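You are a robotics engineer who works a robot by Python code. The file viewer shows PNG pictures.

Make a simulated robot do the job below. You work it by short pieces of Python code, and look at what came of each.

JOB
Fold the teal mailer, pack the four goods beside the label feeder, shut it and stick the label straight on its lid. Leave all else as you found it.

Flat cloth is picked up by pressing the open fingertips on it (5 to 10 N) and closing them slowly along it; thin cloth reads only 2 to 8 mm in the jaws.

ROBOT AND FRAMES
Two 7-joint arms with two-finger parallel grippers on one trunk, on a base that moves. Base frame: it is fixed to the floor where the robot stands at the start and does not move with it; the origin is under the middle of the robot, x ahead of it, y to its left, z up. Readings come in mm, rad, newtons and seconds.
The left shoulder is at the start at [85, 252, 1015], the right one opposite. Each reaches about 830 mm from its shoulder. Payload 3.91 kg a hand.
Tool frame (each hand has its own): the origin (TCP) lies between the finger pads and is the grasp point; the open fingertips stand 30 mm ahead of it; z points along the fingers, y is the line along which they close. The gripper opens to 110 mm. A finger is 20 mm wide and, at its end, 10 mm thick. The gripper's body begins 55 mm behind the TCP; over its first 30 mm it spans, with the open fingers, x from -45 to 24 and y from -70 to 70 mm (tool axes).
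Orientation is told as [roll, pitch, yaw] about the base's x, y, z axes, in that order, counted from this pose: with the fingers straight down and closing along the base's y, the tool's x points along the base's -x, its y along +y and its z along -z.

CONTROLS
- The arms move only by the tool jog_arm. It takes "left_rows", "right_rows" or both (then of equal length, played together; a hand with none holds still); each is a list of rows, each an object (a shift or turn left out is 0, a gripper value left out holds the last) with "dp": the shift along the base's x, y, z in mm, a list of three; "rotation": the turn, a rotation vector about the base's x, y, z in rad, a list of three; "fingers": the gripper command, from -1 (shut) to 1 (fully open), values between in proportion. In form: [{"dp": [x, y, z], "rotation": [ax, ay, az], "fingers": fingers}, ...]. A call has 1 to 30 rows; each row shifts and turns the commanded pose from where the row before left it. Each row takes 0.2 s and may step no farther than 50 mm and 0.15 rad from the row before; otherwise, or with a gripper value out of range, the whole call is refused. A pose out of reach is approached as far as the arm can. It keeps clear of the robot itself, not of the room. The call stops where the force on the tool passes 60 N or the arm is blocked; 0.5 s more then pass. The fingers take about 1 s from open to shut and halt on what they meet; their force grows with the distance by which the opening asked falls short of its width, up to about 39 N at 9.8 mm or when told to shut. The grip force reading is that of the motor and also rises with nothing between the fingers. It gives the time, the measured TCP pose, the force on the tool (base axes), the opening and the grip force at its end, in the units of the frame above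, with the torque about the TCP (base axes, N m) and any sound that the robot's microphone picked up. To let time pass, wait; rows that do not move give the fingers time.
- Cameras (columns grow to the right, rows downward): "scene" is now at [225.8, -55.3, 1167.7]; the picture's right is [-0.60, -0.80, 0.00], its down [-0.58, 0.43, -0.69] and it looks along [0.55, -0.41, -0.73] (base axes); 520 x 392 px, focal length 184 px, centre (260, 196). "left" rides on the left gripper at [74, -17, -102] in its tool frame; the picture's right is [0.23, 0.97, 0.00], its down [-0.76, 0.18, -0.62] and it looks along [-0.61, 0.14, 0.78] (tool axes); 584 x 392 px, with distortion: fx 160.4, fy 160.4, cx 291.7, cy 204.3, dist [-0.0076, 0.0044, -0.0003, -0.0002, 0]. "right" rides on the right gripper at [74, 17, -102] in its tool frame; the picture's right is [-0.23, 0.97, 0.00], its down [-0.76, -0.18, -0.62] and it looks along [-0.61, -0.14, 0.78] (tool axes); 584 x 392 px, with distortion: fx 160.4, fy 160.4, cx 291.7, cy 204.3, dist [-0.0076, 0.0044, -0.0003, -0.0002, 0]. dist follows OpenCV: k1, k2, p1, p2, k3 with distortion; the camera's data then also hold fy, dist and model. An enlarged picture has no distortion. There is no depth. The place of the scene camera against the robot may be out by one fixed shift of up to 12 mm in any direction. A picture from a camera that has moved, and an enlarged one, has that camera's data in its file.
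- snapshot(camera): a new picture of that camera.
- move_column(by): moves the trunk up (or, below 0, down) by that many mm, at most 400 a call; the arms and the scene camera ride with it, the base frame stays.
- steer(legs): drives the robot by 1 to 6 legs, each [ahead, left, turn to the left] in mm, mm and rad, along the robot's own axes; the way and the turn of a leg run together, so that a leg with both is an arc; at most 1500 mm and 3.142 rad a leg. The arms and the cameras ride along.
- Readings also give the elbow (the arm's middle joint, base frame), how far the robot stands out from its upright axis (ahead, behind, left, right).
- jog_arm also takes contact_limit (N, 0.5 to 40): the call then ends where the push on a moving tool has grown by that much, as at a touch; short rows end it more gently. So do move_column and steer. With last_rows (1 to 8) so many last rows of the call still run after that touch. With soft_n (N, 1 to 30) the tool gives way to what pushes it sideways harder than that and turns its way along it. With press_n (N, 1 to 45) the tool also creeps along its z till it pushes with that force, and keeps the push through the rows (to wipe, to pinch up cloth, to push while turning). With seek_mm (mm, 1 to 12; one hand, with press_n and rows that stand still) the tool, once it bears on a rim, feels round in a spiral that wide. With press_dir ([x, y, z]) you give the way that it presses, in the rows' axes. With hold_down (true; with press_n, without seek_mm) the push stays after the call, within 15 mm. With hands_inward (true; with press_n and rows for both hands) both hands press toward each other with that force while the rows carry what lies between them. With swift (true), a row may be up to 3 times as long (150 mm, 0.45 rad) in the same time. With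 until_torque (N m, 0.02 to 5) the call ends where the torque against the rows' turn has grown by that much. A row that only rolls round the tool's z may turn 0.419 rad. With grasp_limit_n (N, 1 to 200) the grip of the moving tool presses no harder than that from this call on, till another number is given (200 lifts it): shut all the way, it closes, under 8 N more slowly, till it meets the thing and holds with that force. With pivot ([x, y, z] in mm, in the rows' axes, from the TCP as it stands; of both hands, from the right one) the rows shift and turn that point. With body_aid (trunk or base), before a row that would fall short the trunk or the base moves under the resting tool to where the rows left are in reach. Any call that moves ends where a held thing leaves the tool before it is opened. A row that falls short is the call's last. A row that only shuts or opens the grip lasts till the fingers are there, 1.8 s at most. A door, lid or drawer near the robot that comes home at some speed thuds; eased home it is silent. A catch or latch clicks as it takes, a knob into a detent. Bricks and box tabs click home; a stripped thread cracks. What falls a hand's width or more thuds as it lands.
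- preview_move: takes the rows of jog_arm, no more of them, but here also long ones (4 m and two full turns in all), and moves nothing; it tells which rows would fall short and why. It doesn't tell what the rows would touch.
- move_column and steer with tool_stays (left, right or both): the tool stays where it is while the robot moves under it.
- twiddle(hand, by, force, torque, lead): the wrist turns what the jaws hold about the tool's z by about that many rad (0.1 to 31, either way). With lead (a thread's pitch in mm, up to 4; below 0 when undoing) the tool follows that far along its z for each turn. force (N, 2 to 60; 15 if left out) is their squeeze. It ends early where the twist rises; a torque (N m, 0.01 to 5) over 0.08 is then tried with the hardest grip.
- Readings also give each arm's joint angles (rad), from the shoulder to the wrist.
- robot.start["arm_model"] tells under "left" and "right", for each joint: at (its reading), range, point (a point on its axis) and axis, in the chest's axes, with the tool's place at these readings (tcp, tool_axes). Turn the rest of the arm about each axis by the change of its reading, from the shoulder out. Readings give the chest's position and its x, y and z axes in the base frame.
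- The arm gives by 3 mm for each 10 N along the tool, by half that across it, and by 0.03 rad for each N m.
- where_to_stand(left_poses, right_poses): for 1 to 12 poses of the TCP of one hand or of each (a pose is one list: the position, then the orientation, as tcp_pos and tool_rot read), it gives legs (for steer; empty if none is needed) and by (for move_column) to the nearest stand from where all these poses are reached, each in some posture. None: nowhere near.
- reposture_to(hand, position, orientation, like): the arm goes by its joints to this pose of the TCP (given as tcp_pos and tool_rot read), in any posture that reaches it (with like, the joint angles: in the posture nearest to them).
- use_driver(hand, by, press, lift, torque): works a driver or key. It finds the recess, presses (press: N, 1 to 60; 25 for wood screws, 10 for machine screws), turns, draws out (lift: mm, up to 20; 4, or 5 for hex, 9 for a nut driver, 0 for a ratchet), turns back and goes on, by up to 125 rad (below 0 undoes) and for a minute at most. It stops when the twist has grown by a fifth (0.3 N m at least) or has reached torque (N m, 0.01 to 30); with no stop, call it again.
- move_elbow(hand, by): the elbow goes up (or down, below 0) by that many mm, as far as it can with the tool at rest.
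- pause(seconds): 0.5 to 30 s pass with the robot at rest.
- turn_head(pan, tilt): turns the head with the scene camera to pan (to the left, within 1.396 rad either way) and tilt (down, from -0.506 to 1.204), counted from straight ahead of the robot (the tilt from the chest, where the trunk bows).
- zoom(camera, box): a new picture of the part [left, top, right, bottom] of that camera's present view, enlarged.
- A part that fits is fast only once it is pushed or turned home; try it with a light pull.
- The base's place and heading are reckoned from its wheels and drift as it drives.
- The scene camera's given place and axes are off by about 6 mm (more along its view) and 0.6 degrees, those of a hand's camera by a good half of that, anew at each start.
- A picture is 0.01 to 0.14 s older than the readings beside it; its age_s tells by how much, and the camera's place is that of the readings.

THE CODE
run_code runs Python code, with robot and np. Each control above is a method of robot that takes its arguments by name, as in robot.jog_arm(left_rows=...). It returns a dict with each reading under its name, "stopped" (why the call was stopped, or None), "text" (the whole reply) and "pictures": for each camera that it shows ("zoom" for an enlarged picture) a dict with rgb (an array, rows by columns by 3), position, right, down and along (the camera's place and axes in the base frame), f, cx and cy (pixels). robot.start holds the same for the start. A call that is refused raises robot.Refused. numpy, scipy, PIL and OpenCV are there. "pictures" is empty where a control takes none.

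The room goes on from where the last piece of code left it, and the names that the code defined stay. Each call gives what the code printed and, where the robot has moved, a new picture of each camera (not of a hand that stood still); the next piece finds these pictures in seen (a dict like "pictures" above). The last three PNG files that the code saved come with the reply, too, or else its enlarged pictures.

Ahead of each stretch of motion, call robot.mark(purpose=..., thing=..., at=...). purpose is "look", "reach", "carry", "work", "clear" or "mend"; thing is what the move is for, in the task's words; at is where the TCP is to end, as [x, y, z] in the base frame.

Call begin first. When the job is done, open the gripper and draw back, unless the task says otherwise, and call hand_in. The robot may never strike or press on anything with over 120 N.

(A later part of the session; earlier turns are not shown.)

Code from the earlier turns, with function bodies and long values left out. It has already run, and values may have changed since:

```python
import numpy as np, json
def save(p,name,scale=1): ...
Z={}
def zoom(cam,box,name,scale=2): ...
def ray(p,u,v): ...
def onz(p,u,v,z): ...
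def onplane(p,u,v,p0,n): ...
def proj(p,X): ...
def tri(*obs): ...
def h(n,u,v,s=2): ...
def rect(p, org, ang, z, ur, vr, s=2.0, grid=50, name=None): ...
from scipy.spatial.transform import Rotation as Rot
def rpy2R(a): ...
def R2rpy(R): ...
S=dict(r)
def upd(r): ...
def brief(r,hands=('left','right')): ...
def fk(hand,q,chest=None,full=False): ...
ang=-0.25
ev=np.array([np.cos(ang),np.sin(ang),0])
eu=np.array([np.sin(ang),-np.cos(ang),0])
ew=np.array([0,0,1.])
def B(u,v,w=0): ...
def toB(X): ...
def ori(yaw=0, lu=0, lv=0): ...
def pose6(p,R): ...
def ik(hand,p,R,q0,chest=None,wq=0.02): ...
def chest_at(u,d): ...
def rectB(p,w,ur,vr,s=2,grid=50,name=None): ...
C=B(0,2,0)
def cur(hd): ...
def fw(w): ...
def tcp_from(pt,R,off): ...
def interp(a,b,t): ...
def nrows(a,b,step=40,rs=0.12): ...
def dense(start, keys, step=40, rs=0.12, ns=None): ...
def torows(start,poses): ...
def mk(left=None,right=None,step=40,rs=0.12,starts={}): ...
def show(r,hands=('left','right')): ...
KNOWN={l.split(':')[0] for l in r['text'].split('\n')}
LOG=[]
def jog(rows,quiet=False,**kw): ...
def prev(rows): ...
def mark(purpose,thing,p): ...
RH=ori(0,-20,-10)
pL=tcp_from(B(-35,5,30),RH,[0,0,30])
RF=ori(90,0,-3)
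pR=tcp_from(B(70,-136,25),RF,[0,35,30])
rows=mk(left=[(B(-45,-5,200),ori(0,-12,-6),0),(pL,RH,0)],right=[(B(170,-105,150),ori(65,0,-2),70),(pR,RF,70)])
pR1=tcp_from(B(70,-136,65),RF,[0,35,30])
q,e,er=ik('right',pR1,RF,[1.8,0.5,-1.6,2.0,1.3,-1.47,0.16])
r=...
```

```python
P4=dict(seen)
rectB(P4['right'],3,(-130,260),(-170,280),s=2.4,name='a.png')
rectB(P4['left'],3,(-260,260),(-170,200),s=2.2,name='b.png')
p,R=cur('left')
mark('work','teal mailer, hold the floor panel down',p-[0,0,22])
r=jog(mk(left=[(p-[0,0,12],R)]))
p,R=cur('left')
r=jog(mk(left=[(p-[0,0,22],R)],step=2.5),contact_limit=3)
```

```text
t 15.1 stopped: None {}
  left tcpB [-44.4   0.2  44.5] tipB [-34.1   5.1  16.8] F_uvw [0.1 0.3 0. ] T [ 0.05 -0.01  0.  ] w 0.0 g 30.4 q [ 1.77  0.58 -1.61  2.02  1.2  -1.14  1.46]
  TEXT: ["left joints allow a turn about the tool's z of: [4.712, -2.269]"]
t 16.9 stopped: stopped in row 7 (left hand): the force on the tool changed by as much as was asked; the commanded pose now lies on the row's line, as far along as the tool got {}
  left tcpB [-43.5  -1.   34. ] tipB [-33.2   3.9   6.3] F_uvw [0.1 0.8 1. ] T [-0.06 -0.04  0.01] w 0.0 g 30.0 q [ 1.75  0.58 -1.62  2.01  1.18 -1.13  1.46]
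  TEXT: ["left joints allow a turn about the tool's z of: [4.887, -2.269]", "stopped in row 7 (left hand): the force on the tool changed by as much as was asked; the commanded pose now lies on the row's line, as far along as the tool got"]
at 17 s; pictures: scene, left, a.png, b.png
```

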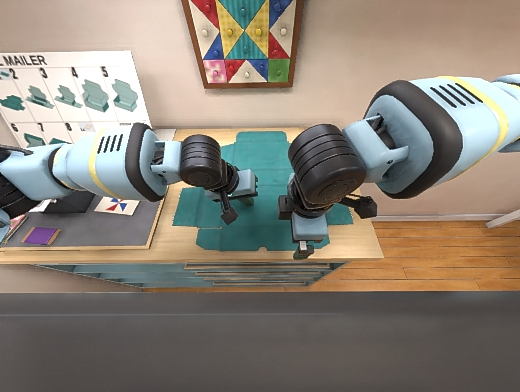

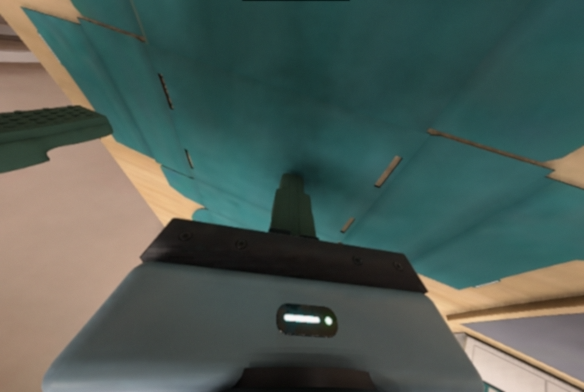

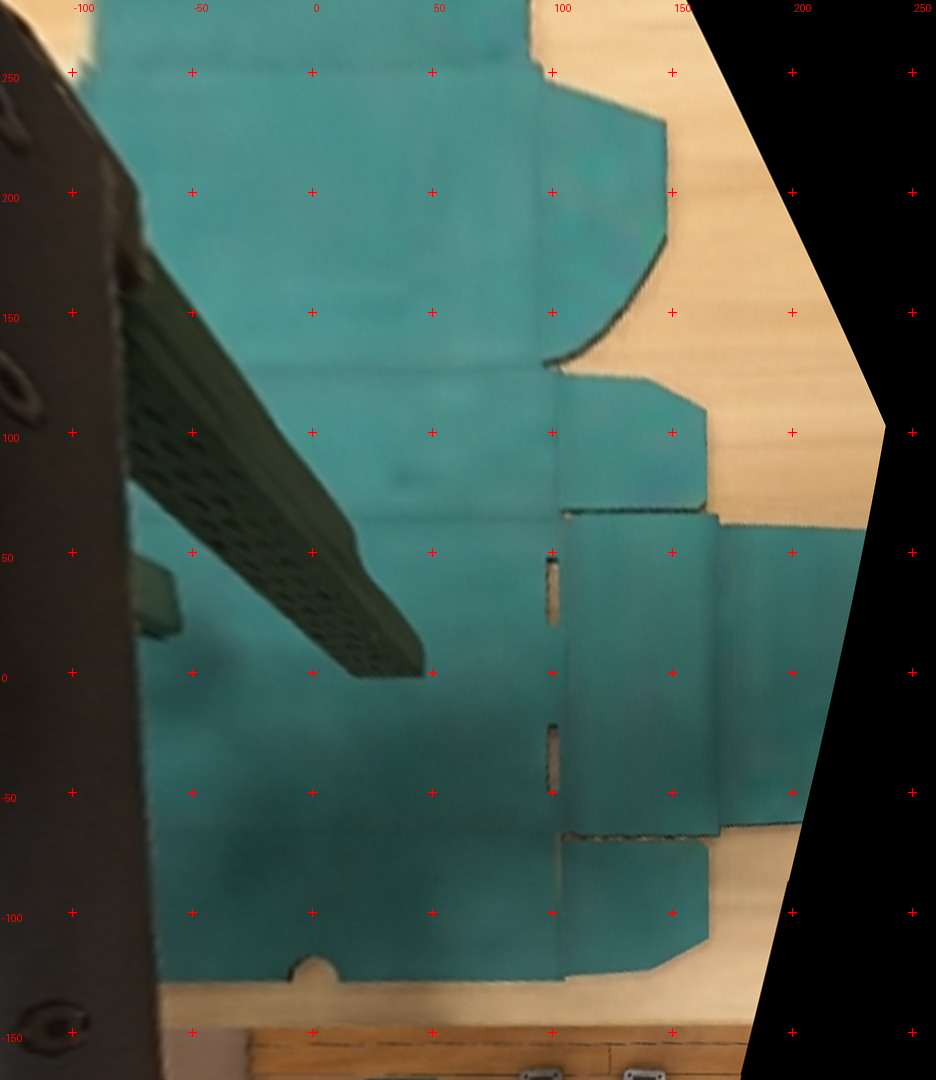

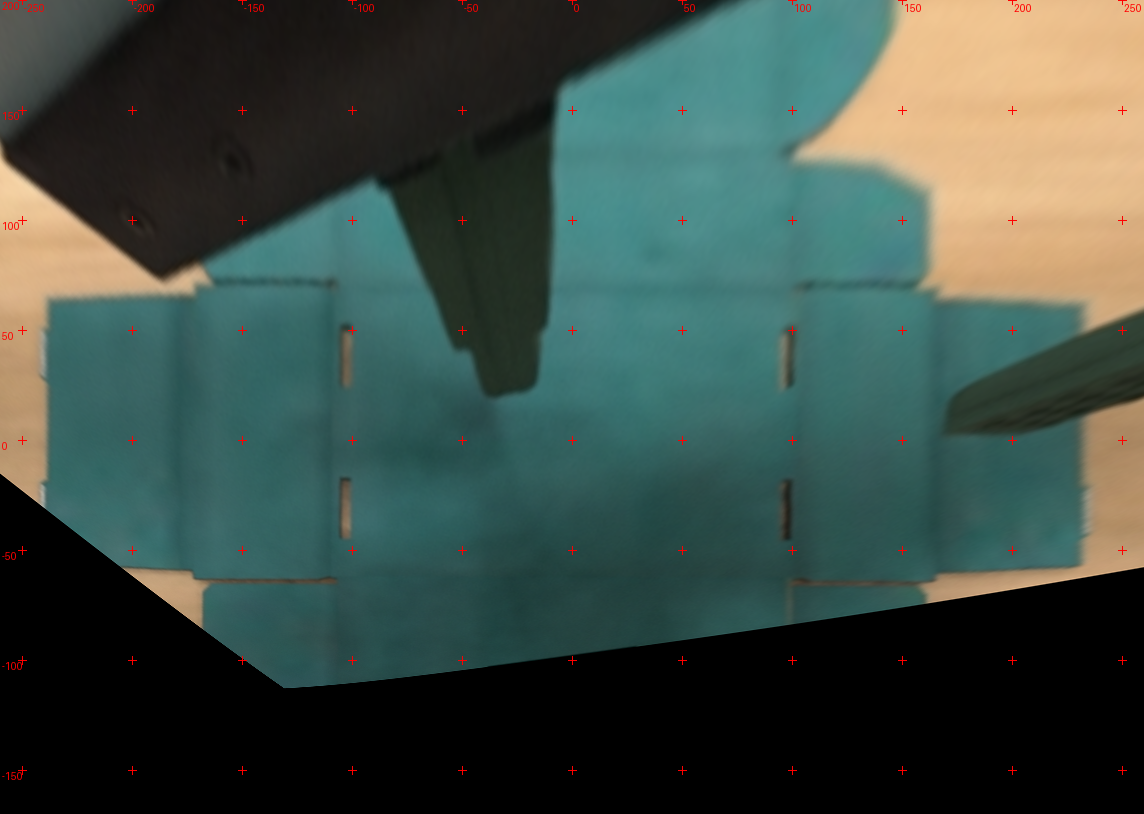

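```python
r=jog({'left_rows':[{}]*5},press_n=20,press_dir=[0,0,-1],hold_down=True)
pR=tcp_from(B(70,-134,10),RF,[0,55,30])
mark('reach','teal mailer, front wall',pR-[0,0,10])
r=jog(mk(right=[(pR,RF)]))
r=jog(mk(right=[(pR-[0,0,16],RF)],step=2),contact_limit=2.5)
def pt(hd,off): p,R=cur(hd); return toB(p+R@np.array(off,float)).round(1)
print(pt('right',[0,55,30]),pt('right',[0,-55,30])); show(r,['left'])
```

```text
t 18.0 stopped: None {}
  left tcpB [-43.9   1.5  32.5] tipB [-33.6   6.5   4.8] F_uvw [-4.2 -3.1 20. ] T [-0.12  0.03 -0.04] w 0.0 g 30.4 q [ 1.74  0.58 -1.62  2.01  1.17 -1.12  1.45]
  TEXT: ['left_mean force: [-1.78, 3.5, 14.08]', 'left_still pressing with: 20', 'right_mean force: [-0.13, -0.02, -0.26]', "left joints allow a turn about the tool's z of: [4.887, -2.443]"]
t 19.6 stopped: None {}
  right tcpB [ 69.9 -79.4  43.1] tipB [ 70.  -77.8  13.1] F_uvw [ 0.  -0.4  0.5] T [ 0.   -0.01  0.  ] w 110.1 g 0.0 q [ 1.97  0.45 -1.81  2.15  1.36 -1.38  0.16]
  TEXT: ['left_still pressing with: 20', "right joints allow a turn about the tool's z of: [2.967, -3.142]"]
t 21.8 stopped: stopped in row 9 (right hand): the force on the tool changed by as much as was asked; the commanded pose now lies on the row's line, as far along as the tool got {}
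  right tcpB [ 71.2 -79.8  32.4] tipB [ 71.2 -78.3   2.4] F_uvw [-0.7 -0.3  0.1] T [-0.   -0.02  0.01] w 110.1 g 0.0 q [ 1.94  0.45 -1.82  2.15  1.33 -1.37  0.16]
  TEXT: ['left_still pressing with: 20', "right joints allow a turn about the tool's z of: [3.142, -3.142]", "stopped in row 9 (right hand): the force on the tool changed by as much as was asked; the commanded pose now lies on the row's line, as far along as the tool got"]
[  71.3 -133.2   -0.4] [ 71.1 -23.3   5.3]
t 21.8 stopped: stopped in row 9 (right hand): the force on the tool changed by as much as was asked; the commanded pose now lies on the row's line, as far along as the tool got {}
  left tcpB [-44.    1.6  32.5] tipB [-33.6   6.6   4.8] F_uvw [-2.9 -3.1 20.7] T [-0.2   0.01 -0.02] w 0.0 g 30.5 q [ 1.74  0.58 -1.61  2.01  1.17 -1.12  1.45]
  TEXT: ['left_still pressing with: 20', "right joints allow a turn about the tool's z of: [3.142, -3.142]", "stopped in row 9 (right hand): the force on the tool changed by as much as was asked; the commanded pose now lies on the row's line, as far along as the tool got"]
at 22 s; pictures: scene, right
```

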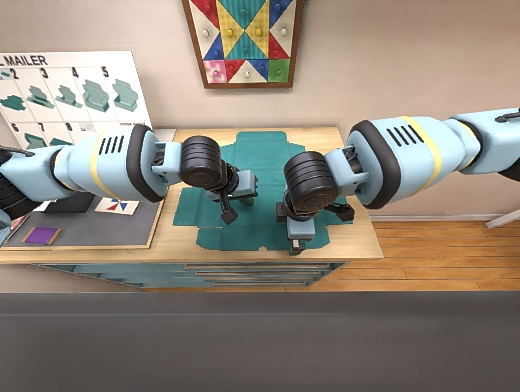

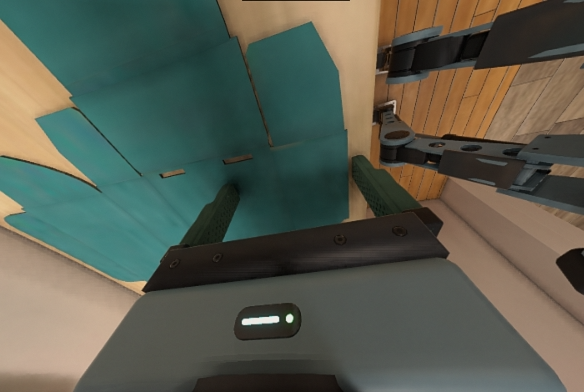

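```python
zoom('right',[310,110,400,200],'a')
p,R=cur('right')
mark('work','teal mailer, fold the front wall up',p+ev*7)
r=jog(mk(right=[(p+ev*10,R)],step=1.25),contact_limit=3)
print(pt('right',[0,55,30]))
zoom('right',[310,110,400,200],'b')
```

```text
t 23.2 stopped: stopped in row 5 (right hand): the force on the tool changed by as much as was asked; the commanded pose now lies on the row's line, as far along as the tool got {}
  right tcpB [ 70.7 -75.6  31.6] tipB [ 70.8 -74.2   1.6] F_uvw [ 0.9 -0.5  1.3] T [-0.09 -0.03  0.02] w 110.1 g 0.1 q [ 1.94  0.45 -1.82  2.13  1.34 -1.37  0.14]
  TEXT: ['left_still pressing with: 20', "right joints allow a turn about the tool's z of: [3.142, -3.142]", "stopped in row 5 (right hand): the force on the tool changed by as much as was asked; the commanded pose now lies on the row's line, as far along as the tool got"]
[  70.9 -129.1   -1. ]
at 23 s; pictures: scene, a.png, b.png
```

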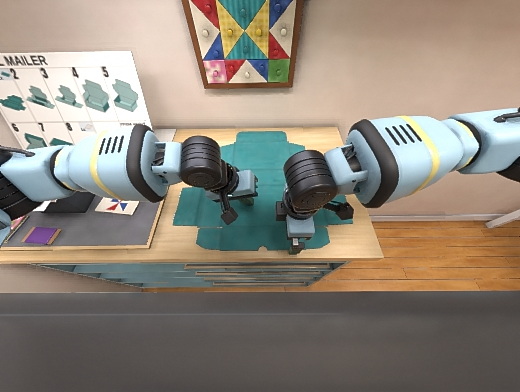

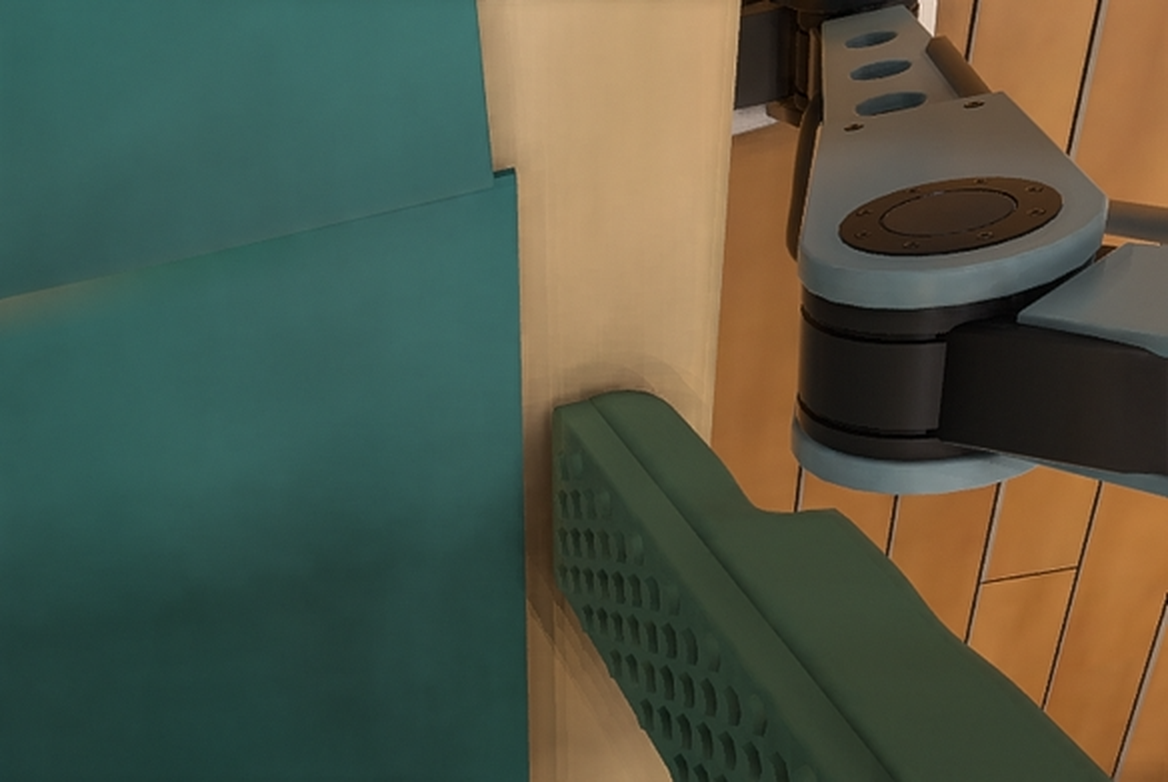

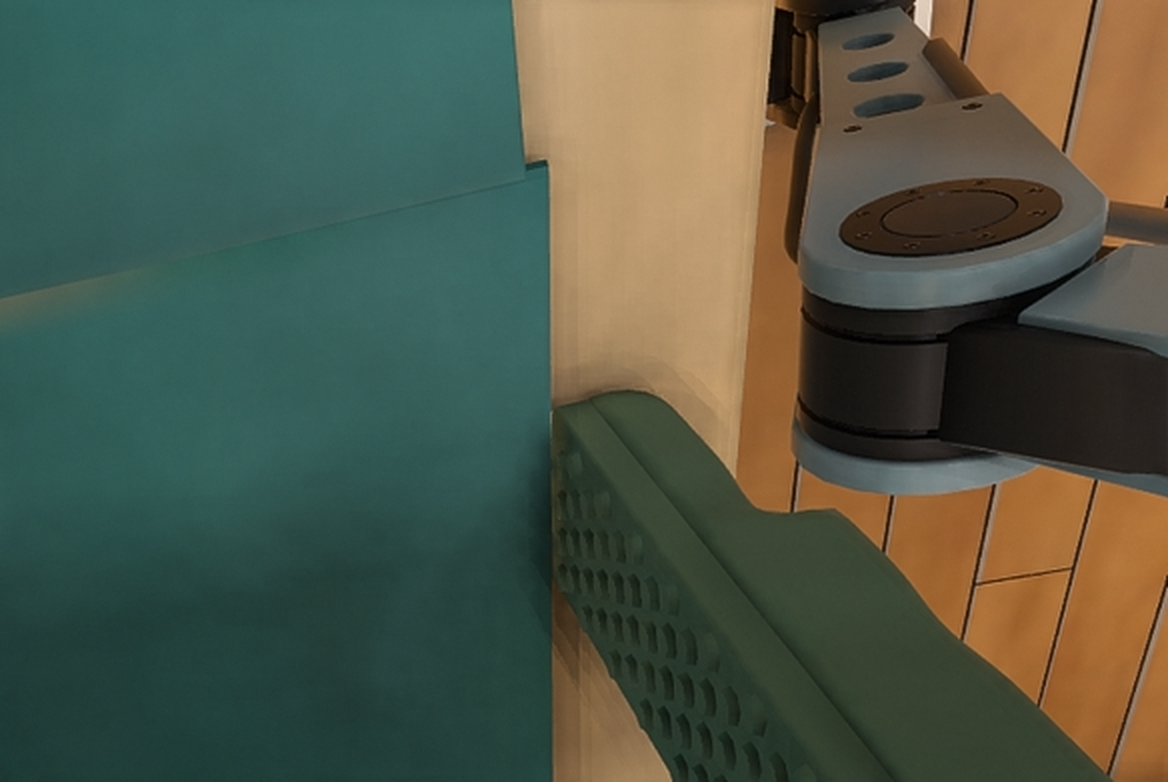

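```python
p,R=cur('right')
keys=[(p+ev*1.8,R),(p+ev*1.9,R)]
for th in [2,5,9,13,18,23,28,33]:
    t=np.radians(th); keys.append((p+ev*(1.8+63*(1-np.cos(t)))+ew*63*np.sin(t),R))
mark('work','teal mailer, fold the front wall up',keys[-1][0])
r=jog(mk(right=keys))
print(pt('right',[0,55,30]));show(r,['left'])
```

```text
t 25.9 stopped: None {}
  right tcpB [ 70.4 -63.7  65. ] tipB [ 70.4 -62.2  35. ] F_uvw [ 0.7 -0.2  0.8] T [0.03 0.01 0.01] w 110.1 g 0.1 q [ 2.    0.46 -1.76  2.12  1.43 -1.41  0.1 ]
  TEXT: ['left_still pressing with: 20', "right joints allow a turn about the tool's z of: [2.967, -3.142]"]
[  70.4 -117.1   32.2]
t 25.9 stopped: None {}
  left tcpB [-43.8   2.   32.5] tipB [-33.4   7.    4.8] F_uvw [-3.6 -2.5 18.4] T [-0.18  0.03 -0.03] w 0.0 g 30.5 q [ 1.74  0.58 -1.61  2.01  1.17 -1.12  1.45]
  TEXT: ['left_still pressing with: 20', "right joints allow a turn about the tool's z of: [2.967, -3.142]"]
at 26 s; pictures: scene, right
```

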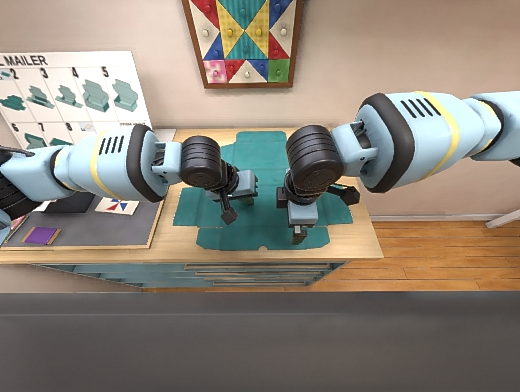

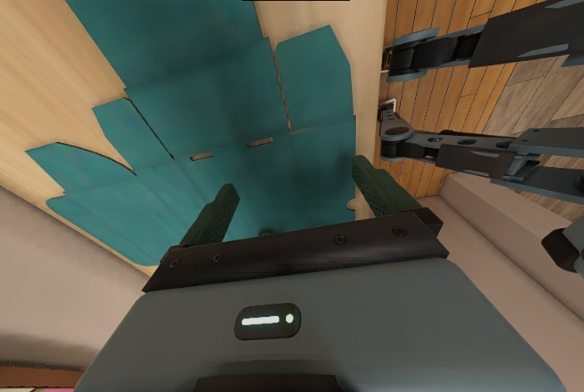

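```python
P5=dict(seen)
rectB(P5['right'],1,(-30,260),(-170,100),s=3.5,name='a.png')
zoom('left',[0,0,292,196],'b')
zoom('scene',[185,205,345,270],'c')
for l in LOG[-1:]: print(l['text'])
```

```text
time_s: 25.9
left_tcp_pos: [487.7, -221.5, 883.5]
left_tool_rot: [-0.357, -0.18, -0.248]
left_force: [-1.5, 4.1, 18.4]
left_still pressing with: 20
left_ft_torque: [0.07, 0.17, -0.03]
left_width: 0.0
left_grip_force: 30.5
left_joint angles: [1.74, 0.581, -1.614, 2.007, 1.168, -1.122, 1.447]
left_elbow: [479.7, 158.5, 1089.0]
right_tcp_pos: [395.8, -315.9, 916.0]
right_tool_rot: [-0.051, 0.0, 1.321]
right_force: [-0.4, -0.6, 0.8]
right_ft_torque: [0.0, -0.03, 0.01]
right_width: 110.1
right_grip_force: 0.1
right_joint angles: [1.997, 0.464, -1.761, 2.122, 1.426, -1.414, 0.099]
right_elbow: [313.0, -606.0, 1160.6]
right joints allow a turn about the tool's z of: [2.967, -3.142]
trunk travel left (down, up): [-424.0, 90.0]
robot x, y, heading: [46.5, -156.6, -0.252]
stands out: [476.0, 281.0, 472.0, 439.0]
chest position: [83.2, -164.6, 1171.0]
chest axes: [[0.8842, -0.2275, -0.4079], [0.2491, 0.9685, -0.0002], [0.3951, -0.1014, 0.913]]
head pan, tilt: [-0.002, 1.0]
at 26 s; pictures: a.png, b.png, c.png
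```

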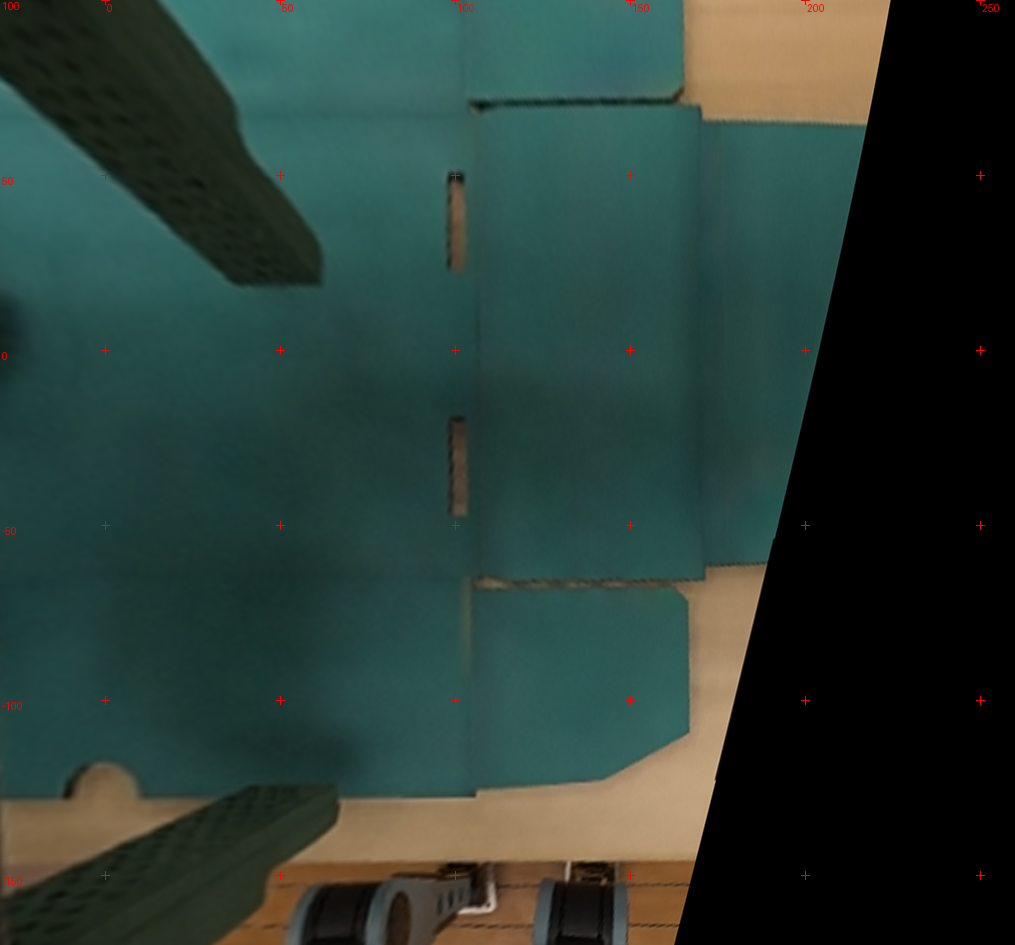

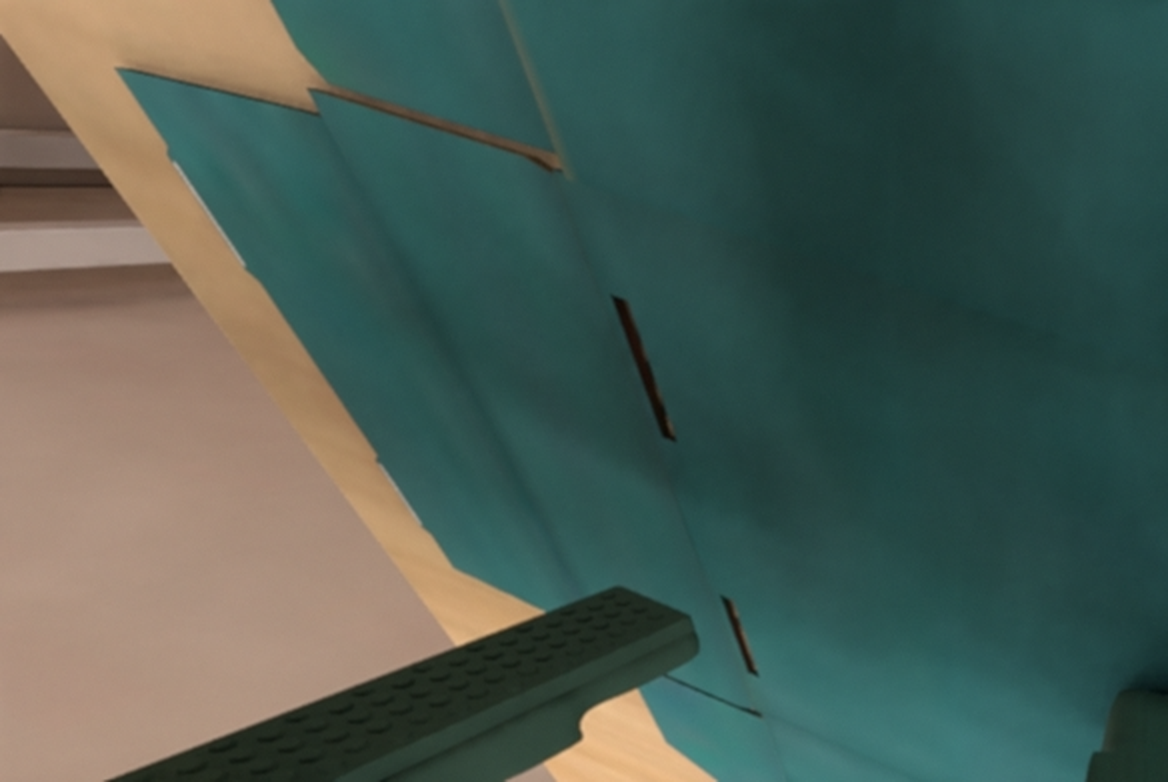

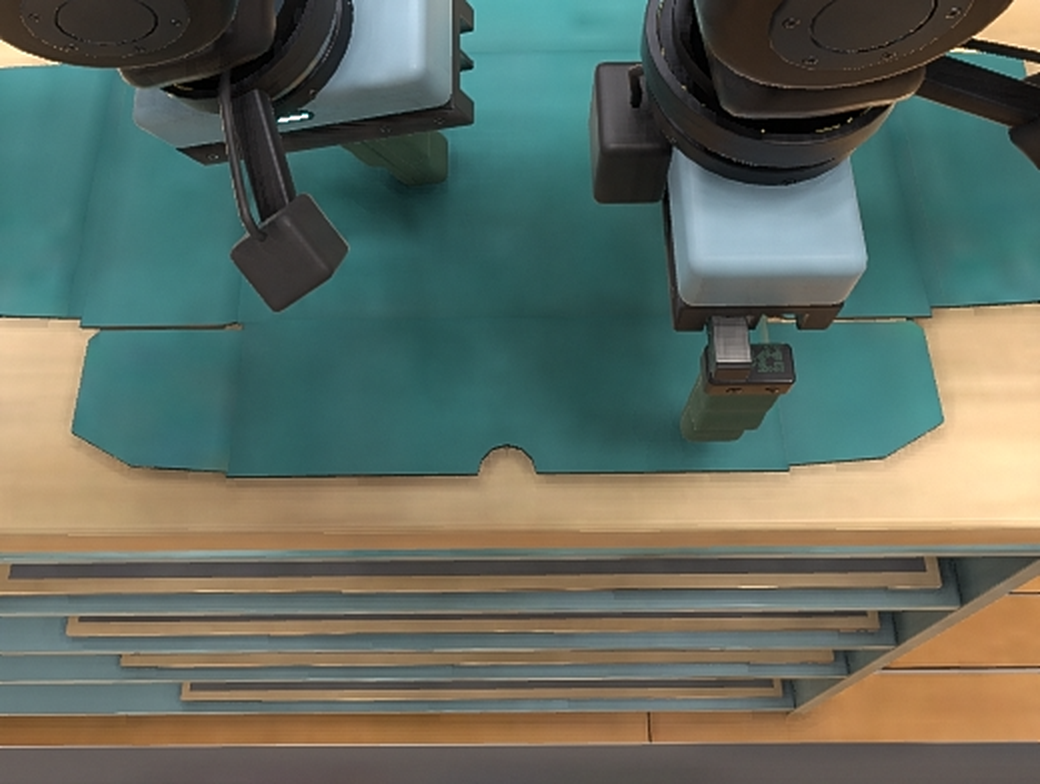

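```python
RF=ori(90,0,-2)
pR=tcp_from(B(60,-132,4),RF,[0,55,30])
mark('mend','teal mailer, front wall edge',pR-[0,0,5])
r=jog({'left_rows':[{}]*3},press_n=32,press_dir=[0,0,-1],hold_down=True)
r=jog(mk(right=[(pR,RF)],step=20))
r=jog(mk(right=[(pR-[0,0,10],RF)],step=2),contact_limit=3)
print(pt('right',[0,55,30]),pt('right',[0,-55,30]))
EV=[float(x) for x in ev];EU=[float(x) for x in eu]
r=jog({'right_rows':[{}]*5},press_n=9,press_dir=EV)
print(pt('right',[0,55,30]));show(r,['left'])
zoom('right',[310,110,400,200],'b')
```

```text
t 26.8 stopped: None {}
  left tcpB [-43.9   1.9  32.3] tipB [-33.4   6.9   4.7] F_uvw [-4.6 -2.7 32.1] T [-0.23  0.01 -0.01] w 0.0 g 30.4 q [ 1.74  0.58 -1.61  2.01  1.17 -1.12  1.44]
  TEXT: ['left_mean force: [-1.0, 5.5, 28.09]', 'left_still pressing with: 32', 'right_mean force: [-0.01, -0.02, 0.42]', "left joints allow a turn about the tool's z of: [4.887, -2.443]"]
t 28.1 stopped: None {}
  right tcpB [ 60.1 -76.9  37. ] tipB [ 60.1 -75.6   7. ] F_uvw [ 0.3  0.2 -0.5] T [-0.05 -0.    0.01] w 110.1 g 0.1 q [ 1.94  0.42 -1.8   2.11  1.36 -1.39  0.14]
  TEXT: ['left_still pressing with: 32', "right joints allow a turn about the tool's z of: [2.967, -3.142]"]
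t 29.7 stopped: stopped in row 5 (right hand): the force on the tool changed by as much as was asked; the commanded pose now lies on the row's line, as far along as the tool got {}
  right tcpB [ 60.  -76.9  30.4] tipB [ 59.8 -75.9   0.4] F_uvw [-0.2  0.8  1.6] T [-0.09 -0.04 -0.02] w 110.1 g 0.1 q [ 1.92  0.42 -1.8   2.1   1.35 -1.38  0.14]
  TEXT: ['left_still pressing with: 32', "right joints allow a turn about the tool's z of: [3.142, -3.142]", "stopped in row 5 (right hand): the force on the tool changed by as much as was asked; the commanded pose now lies on the row's line, as far along as the tool got"]
[  59.5 -130.9   -1.4] [ 60.1 -20.9   2.2]
t 31.1 stopped: None {}
  right tcpB [ 59.8 -73.1  30.7] tipB [ 59.6 -72.5   0.7] F_uvw [-0.1 -8.7  0.7] T [-0.21 -0.01  0.05] w 110.1 g 0.1 q [ 1.92  0.43 -1.8   2.09  1.36 -1.38  0.12]
  TEXT: ['left_mean force: [-0.69, 5.28, 31.21]', 'left_still pressing with: 32', 'right_mean force: [-5.32, 1.24, -0.02]', "right joints allow a turn about the tool's z of: [2.967, -3.142]"]
[  59.6 -127.5   -0.4]
t 31.1 stopped: None {}
  left tcpB [-44.5  -0.3  32.6] tipB [-33.9   4.9   5. ] F_uvw [-5.  -1.6 32.5] T [-0.2   0.01 -0.03] w 0.0 g 30.2 q [ 1.74  0.58 -1.61  2.    1.16 -1.12  1.44]
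  TEXT: ['left_mean force: [-0.69, 5.28, 31.21]', 'left_still pressing with: 32', 'right_mean force: [-5.32, 1.24, -0.02]', "right joints allow a turn about the tool's z of: [2.967, -3.142]"]
at 31 s; pictures: scene, right, b.png
```

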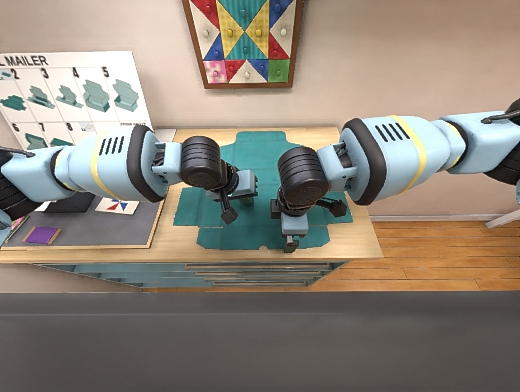

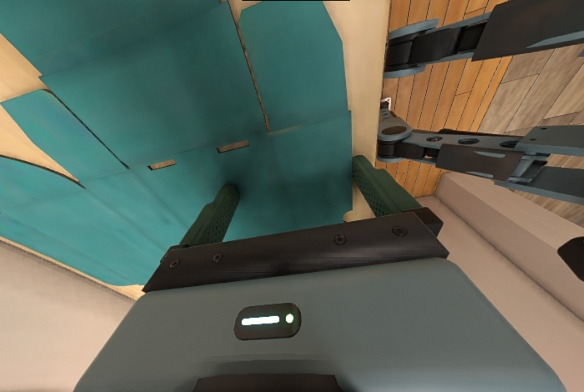

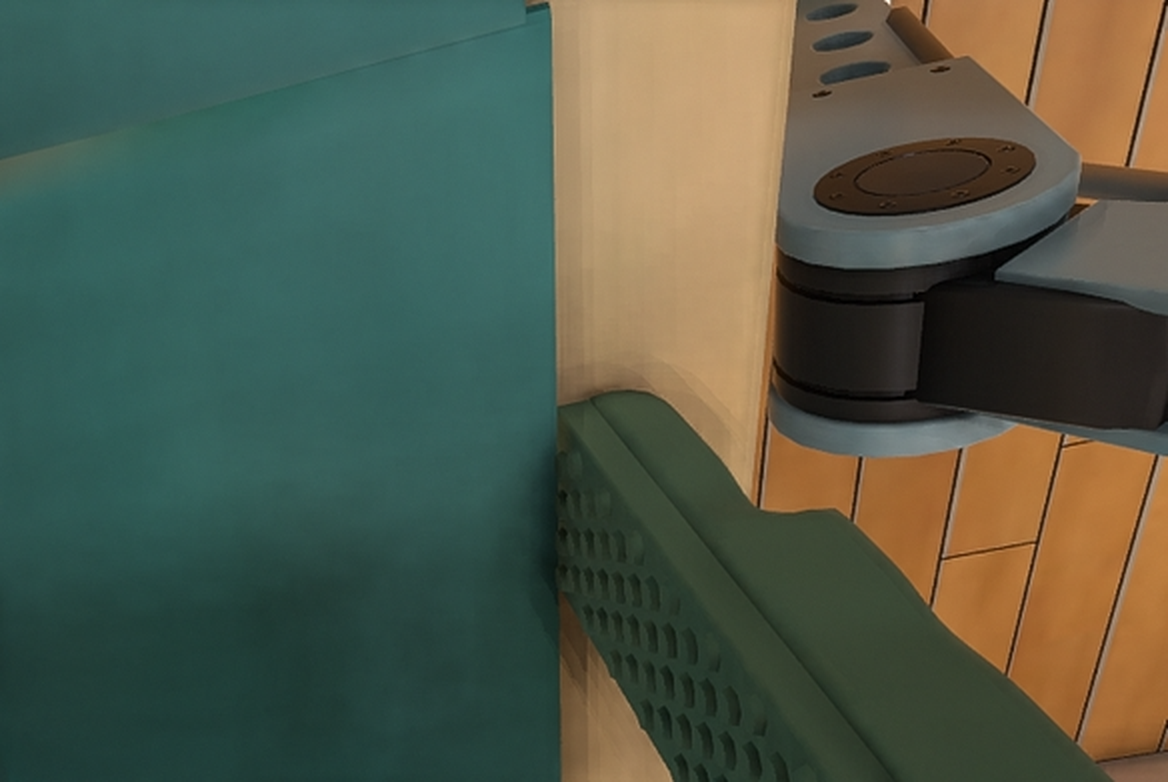

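```python
mark('work','teal mailer, fold the front wall up',cur('right')[0]+[0,0,10])
r=jog({'right_rows':[{'dp':[0,0,d]} for d in [0.5,0.7,1,1,1.2,1.4,1.6,1.8]]},press_n=9,press_dir=EV)
print(pt('right',[0,55,30]));show(r,['left'])
zoom('right',[310,90,420,200],'b')
```

```text
t 33.0 stopped: None {}
  right tcpB [ 61.4 -71.1  38.3] tipB [ 61.3 -70.3   8.3] F_uvw [ 2.8 -8.9 -2.4] T [-0.19 -0.05  0.2 ] w 110.1 g 0.5 q [ 1.93  0.43 -1.78  2.09  1.38 -1.39  0.11]
  TEXT: ['left_still pressing with: 32', "right joints allow a turn about the tool's z of: [3.142, -3.142]"]
[  61.5 -125.3    6.9]
t 33.0 stopped: None {}
  left tcpB [-44.2   0.2  32.6] tipB [-33.6   5.4   5. ] F_uvw [-5.5 -0.6 31.9] T [-0.14 -0.03  0.01] w 0.0 g 30.4 q [ 1.74  0.58 -1.61  2.    1.16 -1.12  1.44]
  TEXT: ['left_still pressing with: 32', "right joints allow a turn about the tool's z of: [3.142, -3.142]"]
at 33 s; pictures: scene, right, b.png
```

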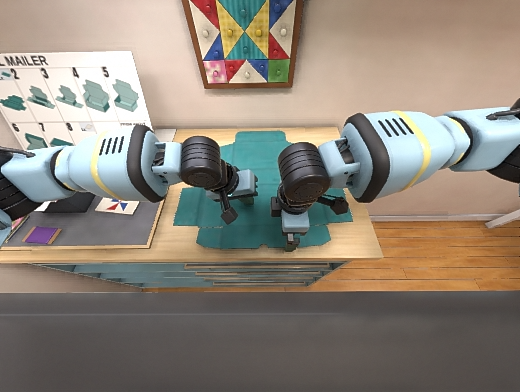

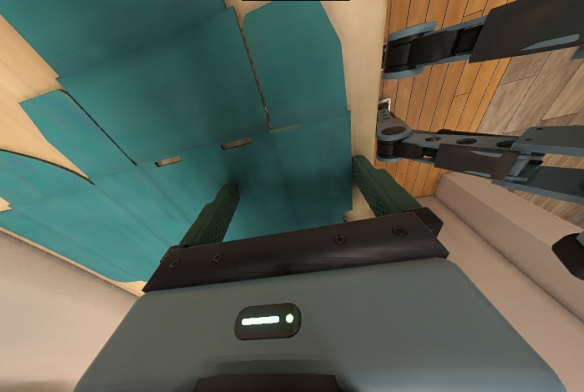

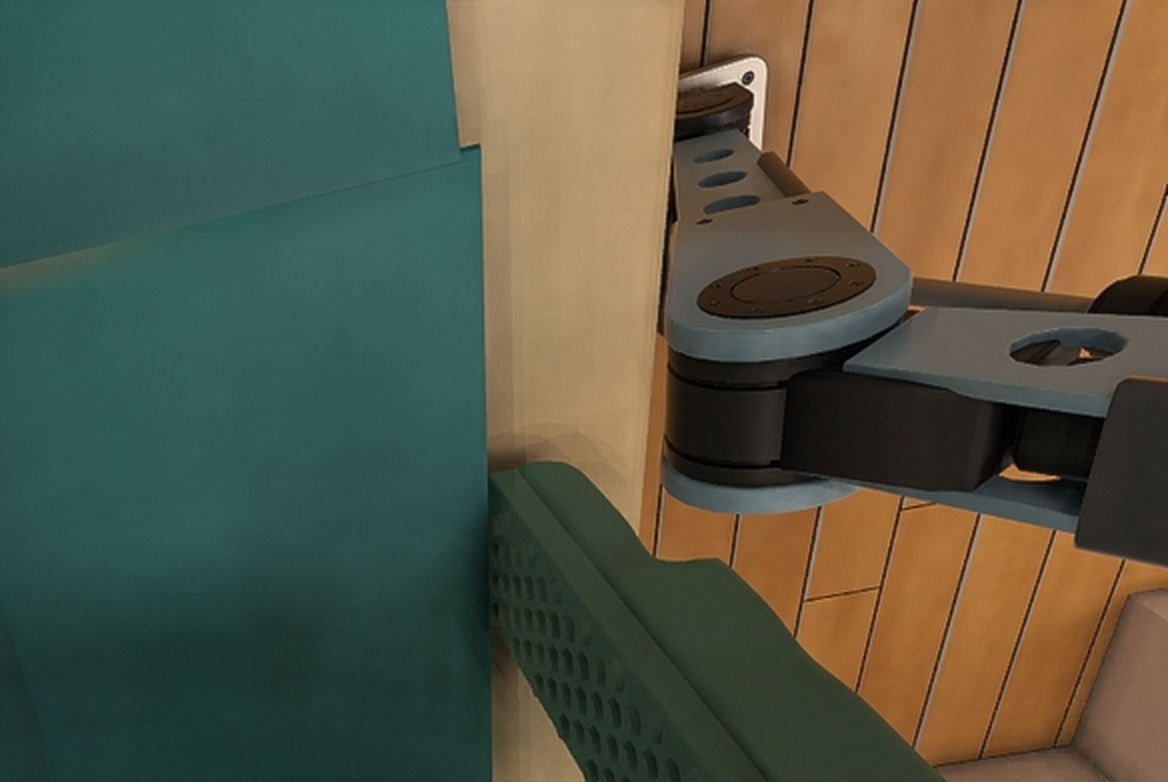

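```python
r=jog({'right_rows':[{'dp':list(map(float,ew*d+ev*k))} for d,k in [(2,0.2),(2.5,0.4),(3,0.6),(3,0.8),(3.5,1.1),(4,1.5),(4,1.9)]]},press_n=8,press_dir=EV)
print(pt('right',[0,55,30]));show(r,['left'])
```

```text
t 34.9 stopped: None {}
  right tcpB [ 60.  -65.7  60.4] tipB [ 60.  -64.9  30.4] F_uvw [ 1.8 -5.  -2. ] T [-0.03 -0.05  0.16] w 110.1 g 0.2 q [ 1.97  0.43 -1.75  2.09  1.43 -1.42  0.09]
  TEXT: ['left_still pressing with: 32', "right joints allow a turn about the tool's z of: [2.967, -2.967]"]
[  60.2 -119.9   29. ]
t 34.9 stopped: None {}
  left tcpB [-44.3   0.3  32.6] tipB [-33.6   5.5   5. ] F_uvw [-5.2 -1.7 31.8] T [-0.17 -0.05 -0.02] w 0.0 g 29.6 q [ 1.74  0.58 -1.61  2.    1.16 -1.12  1.44]
  TEXT: ['left_still pressing with: 32', "right joints allow a turn about the tool's z of: [2.967, -2.967]"]
at 35 s; pictures: scene, right
```

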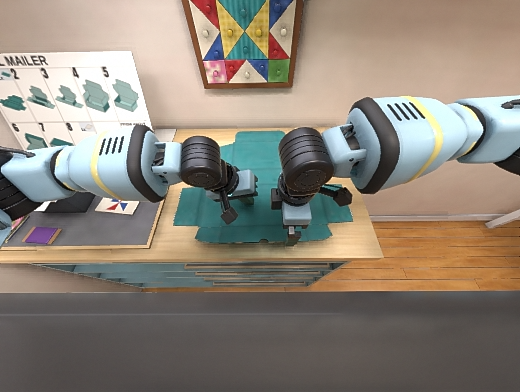

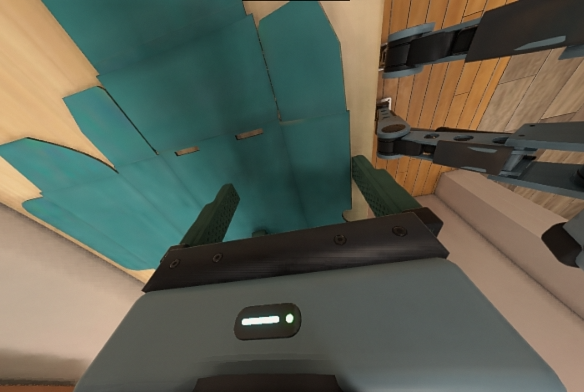

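```python
p,R=cur('right'); e0=pt('right',[0,55,30])
def rel(v,w): return (p+ev*(v-e0[1])+ew*(w-e0[2]),R)
keys=[]
for th in [33,39,45,51]:
    t=np.radians(th); keys.append(rel(-64.3-62.8*np.cos(t)+0.5,63*np.sin(t)))
keys+=[rel(-94,50),rel(-84,49),rel(-74,47),rel(-65,45),rel(-56,44),rel(-49,43)]
r=jog(mk(right=keys)); print(pt('right',[0,55,30]));show(r,['left'])
Pa=r['pictures']['right']; save(Pa,'a.png',2)
r=jog(mk(right=[(cur('right')[0]-ev*32,R)],step=11)); print(pt('right',[0,55,30]))
save(r['pictures']['right'],'b.png',2)
```

```text
t 37.3 stopped: None {}
  right tcpB [60.6  7.4 76. ] tipB [60.4  8.4 46. ] F_uvw [ 0.2 -0.1  0.3] T [0.02 0.   0.03] w 110.1 g 0.0 q [ 1.98  0.41 -1.7   1.84  1.49 -1.44 -0.13]
  TEXT: ['left_still pressing with: 32', "right joints allow a turn about the tool's z of: [3.142, -2.793]"]
[ 60.4 -46.6  44.2]
t 37.3 stopped: None {}
  left tcpB [-43.6   0.8  32.2] tipB [-33.    5.9   4.6] F_uvw [-4.5 -2.5 33.2] T [-0.16 -0.02 -0.04] w 0.0 g 30.3 q [ 1.74  0.58 -1.61  2.    1.16 -1.12  1.44]
  TEXT: ['left_still pressing with: 32', "right joints allow a turn about the tool's z of: [3.142, -2.793]"]
Traceback (most recent call last):
  File "code26", line 9, in <module>
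    Pa=r['pictures']['right']; save(Pa,'a.png',2)
       ~~~~~~~~~~~~~^^^^^^^^^
KeyError: 'right'
at 37 s; pictures: scene, right
```

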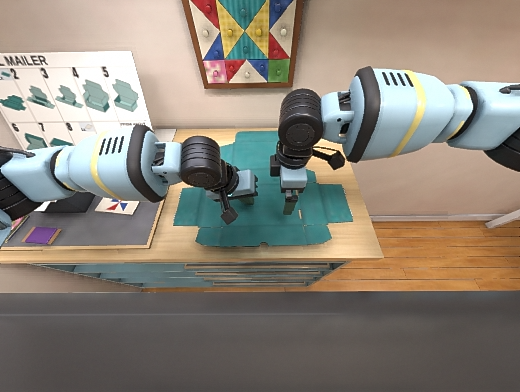

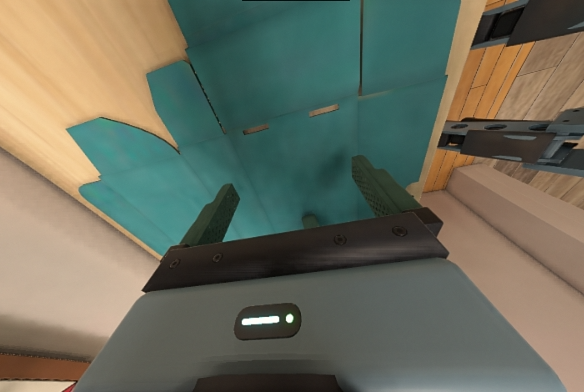

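```python
P6=dict(seen)
zoom('right',[330,0,480,130],'a')
zoom('scene',[185,195,345,265],'b')
rectB(P6['right'],1,(-30,260),(-170,100),s=3.5,name='c.png')
```

```text
at 37 s; pictures: a.png, b.png, c.png
```

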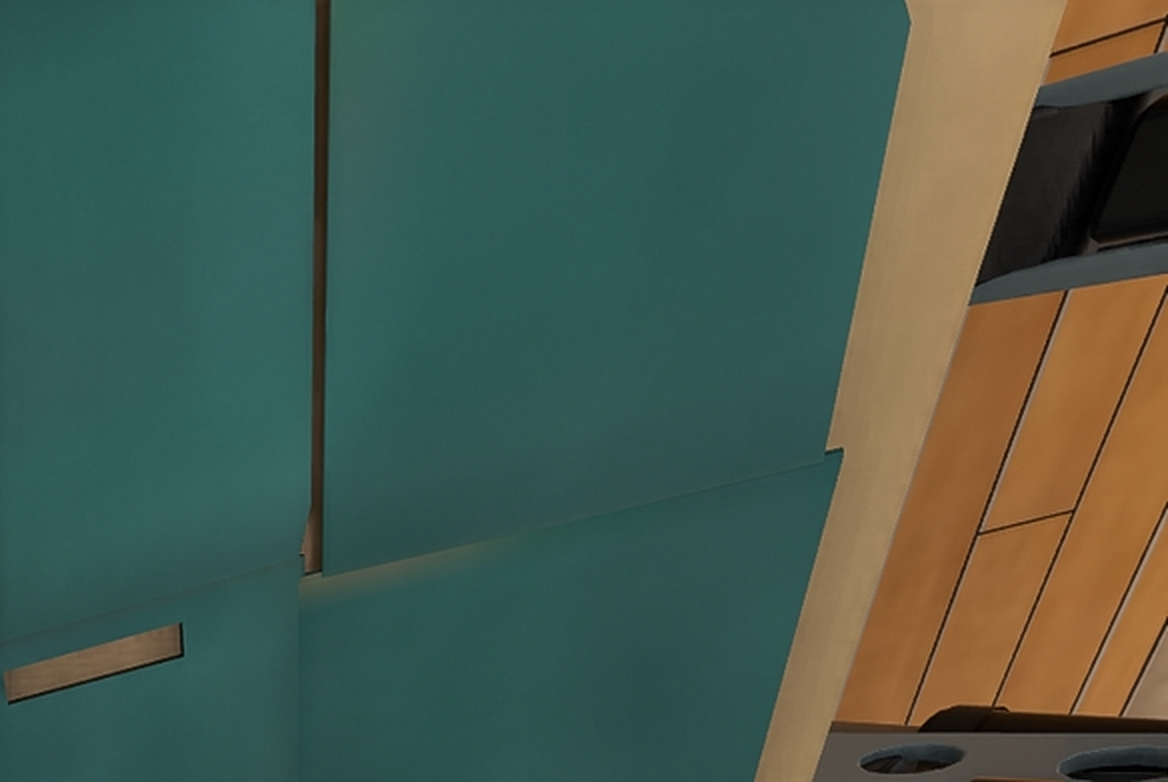

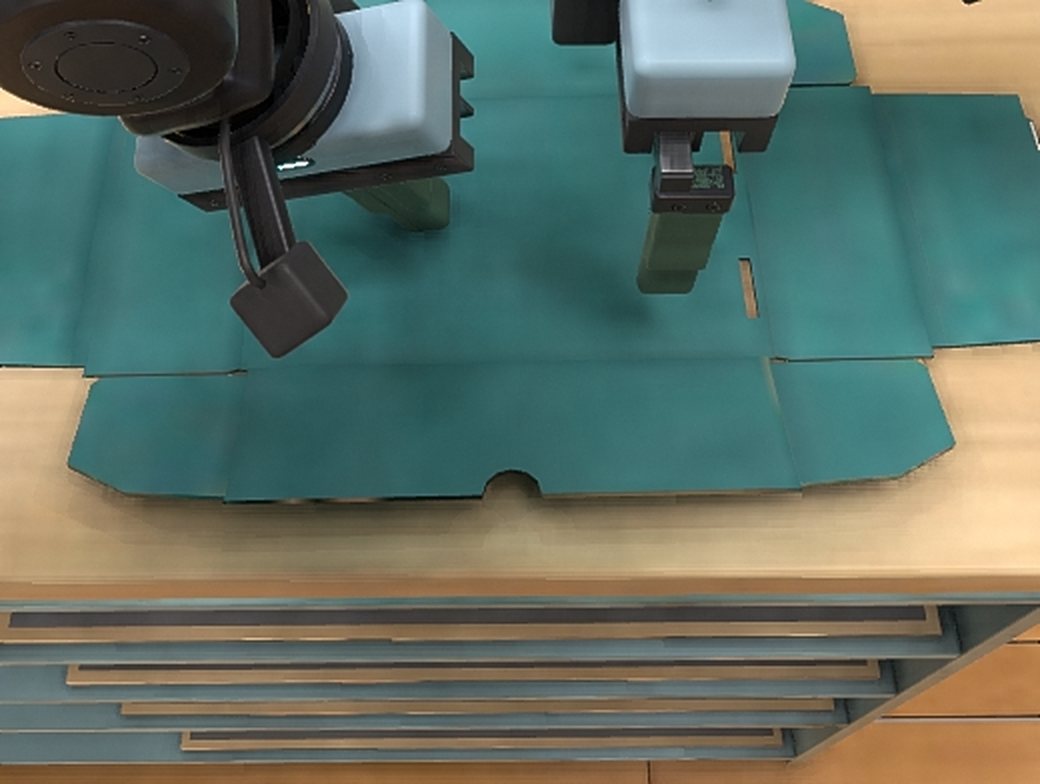

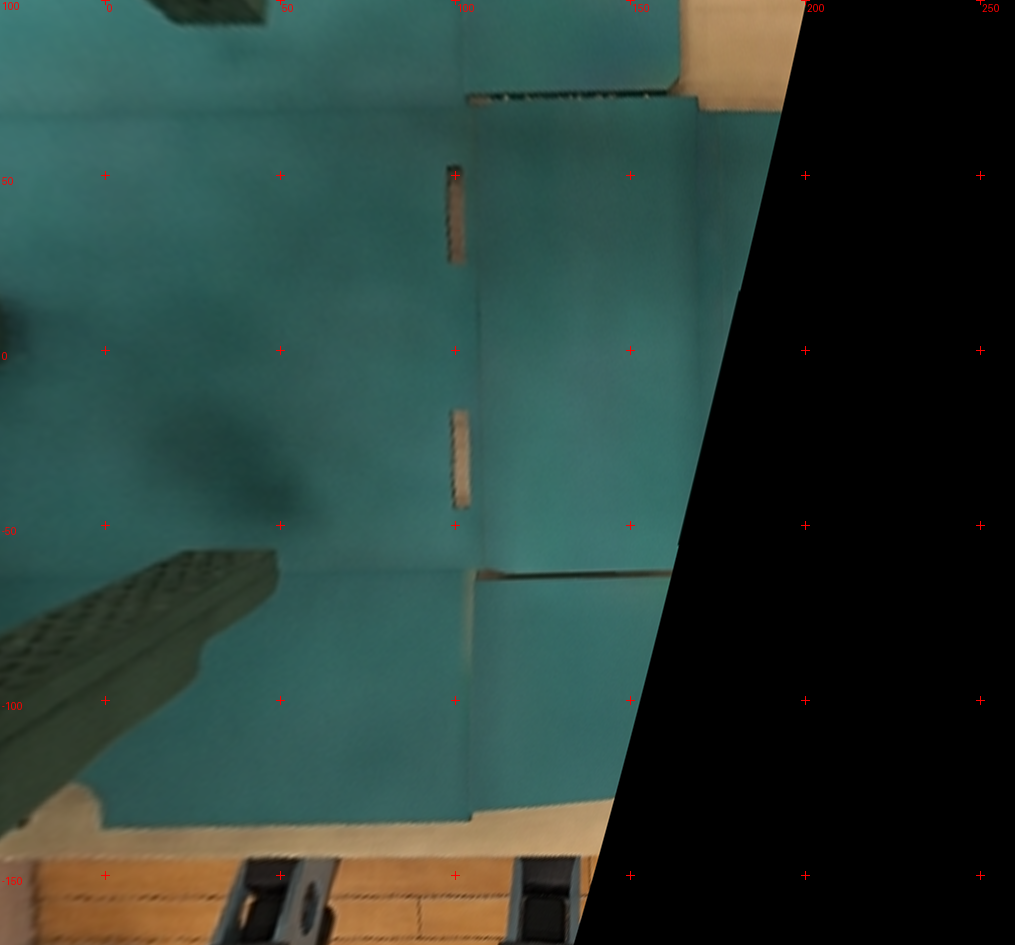

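```python
o,d=ray(*h('a',843,450)); oB=toB(o); dB=np.array([d@eu,d@ev,d[2]])
for w in (0,10,15,20,25,30):
    X=oB+dB*(w-oB[2])/dB[2]; print(X.round(1), 'r',np.hypot(X[1]+63,X[2]-1).round(1),'deg',np.degrees(np.arctan2(X[2]-1,-(X[1]+63))).round(1))
```

```text
[ 103.9 -135.4    0. ] r 72.4 deg -0.8
[ 105.6 -128.5   10. ] r 66.1 deg 7.8
[ 106.4 -125.1   15. ] r 63.6 deg 12.7
[ 107.3 -121.6   20. ] r 61.6 deg 18.0
[ 108.1 -118.2   25. ] r 60.1 deg 23.5
[ 108.9 -114.7   30. ] r 59.3 deg 29.3
at 37 s; pictures: none, as the robot has not moved
```

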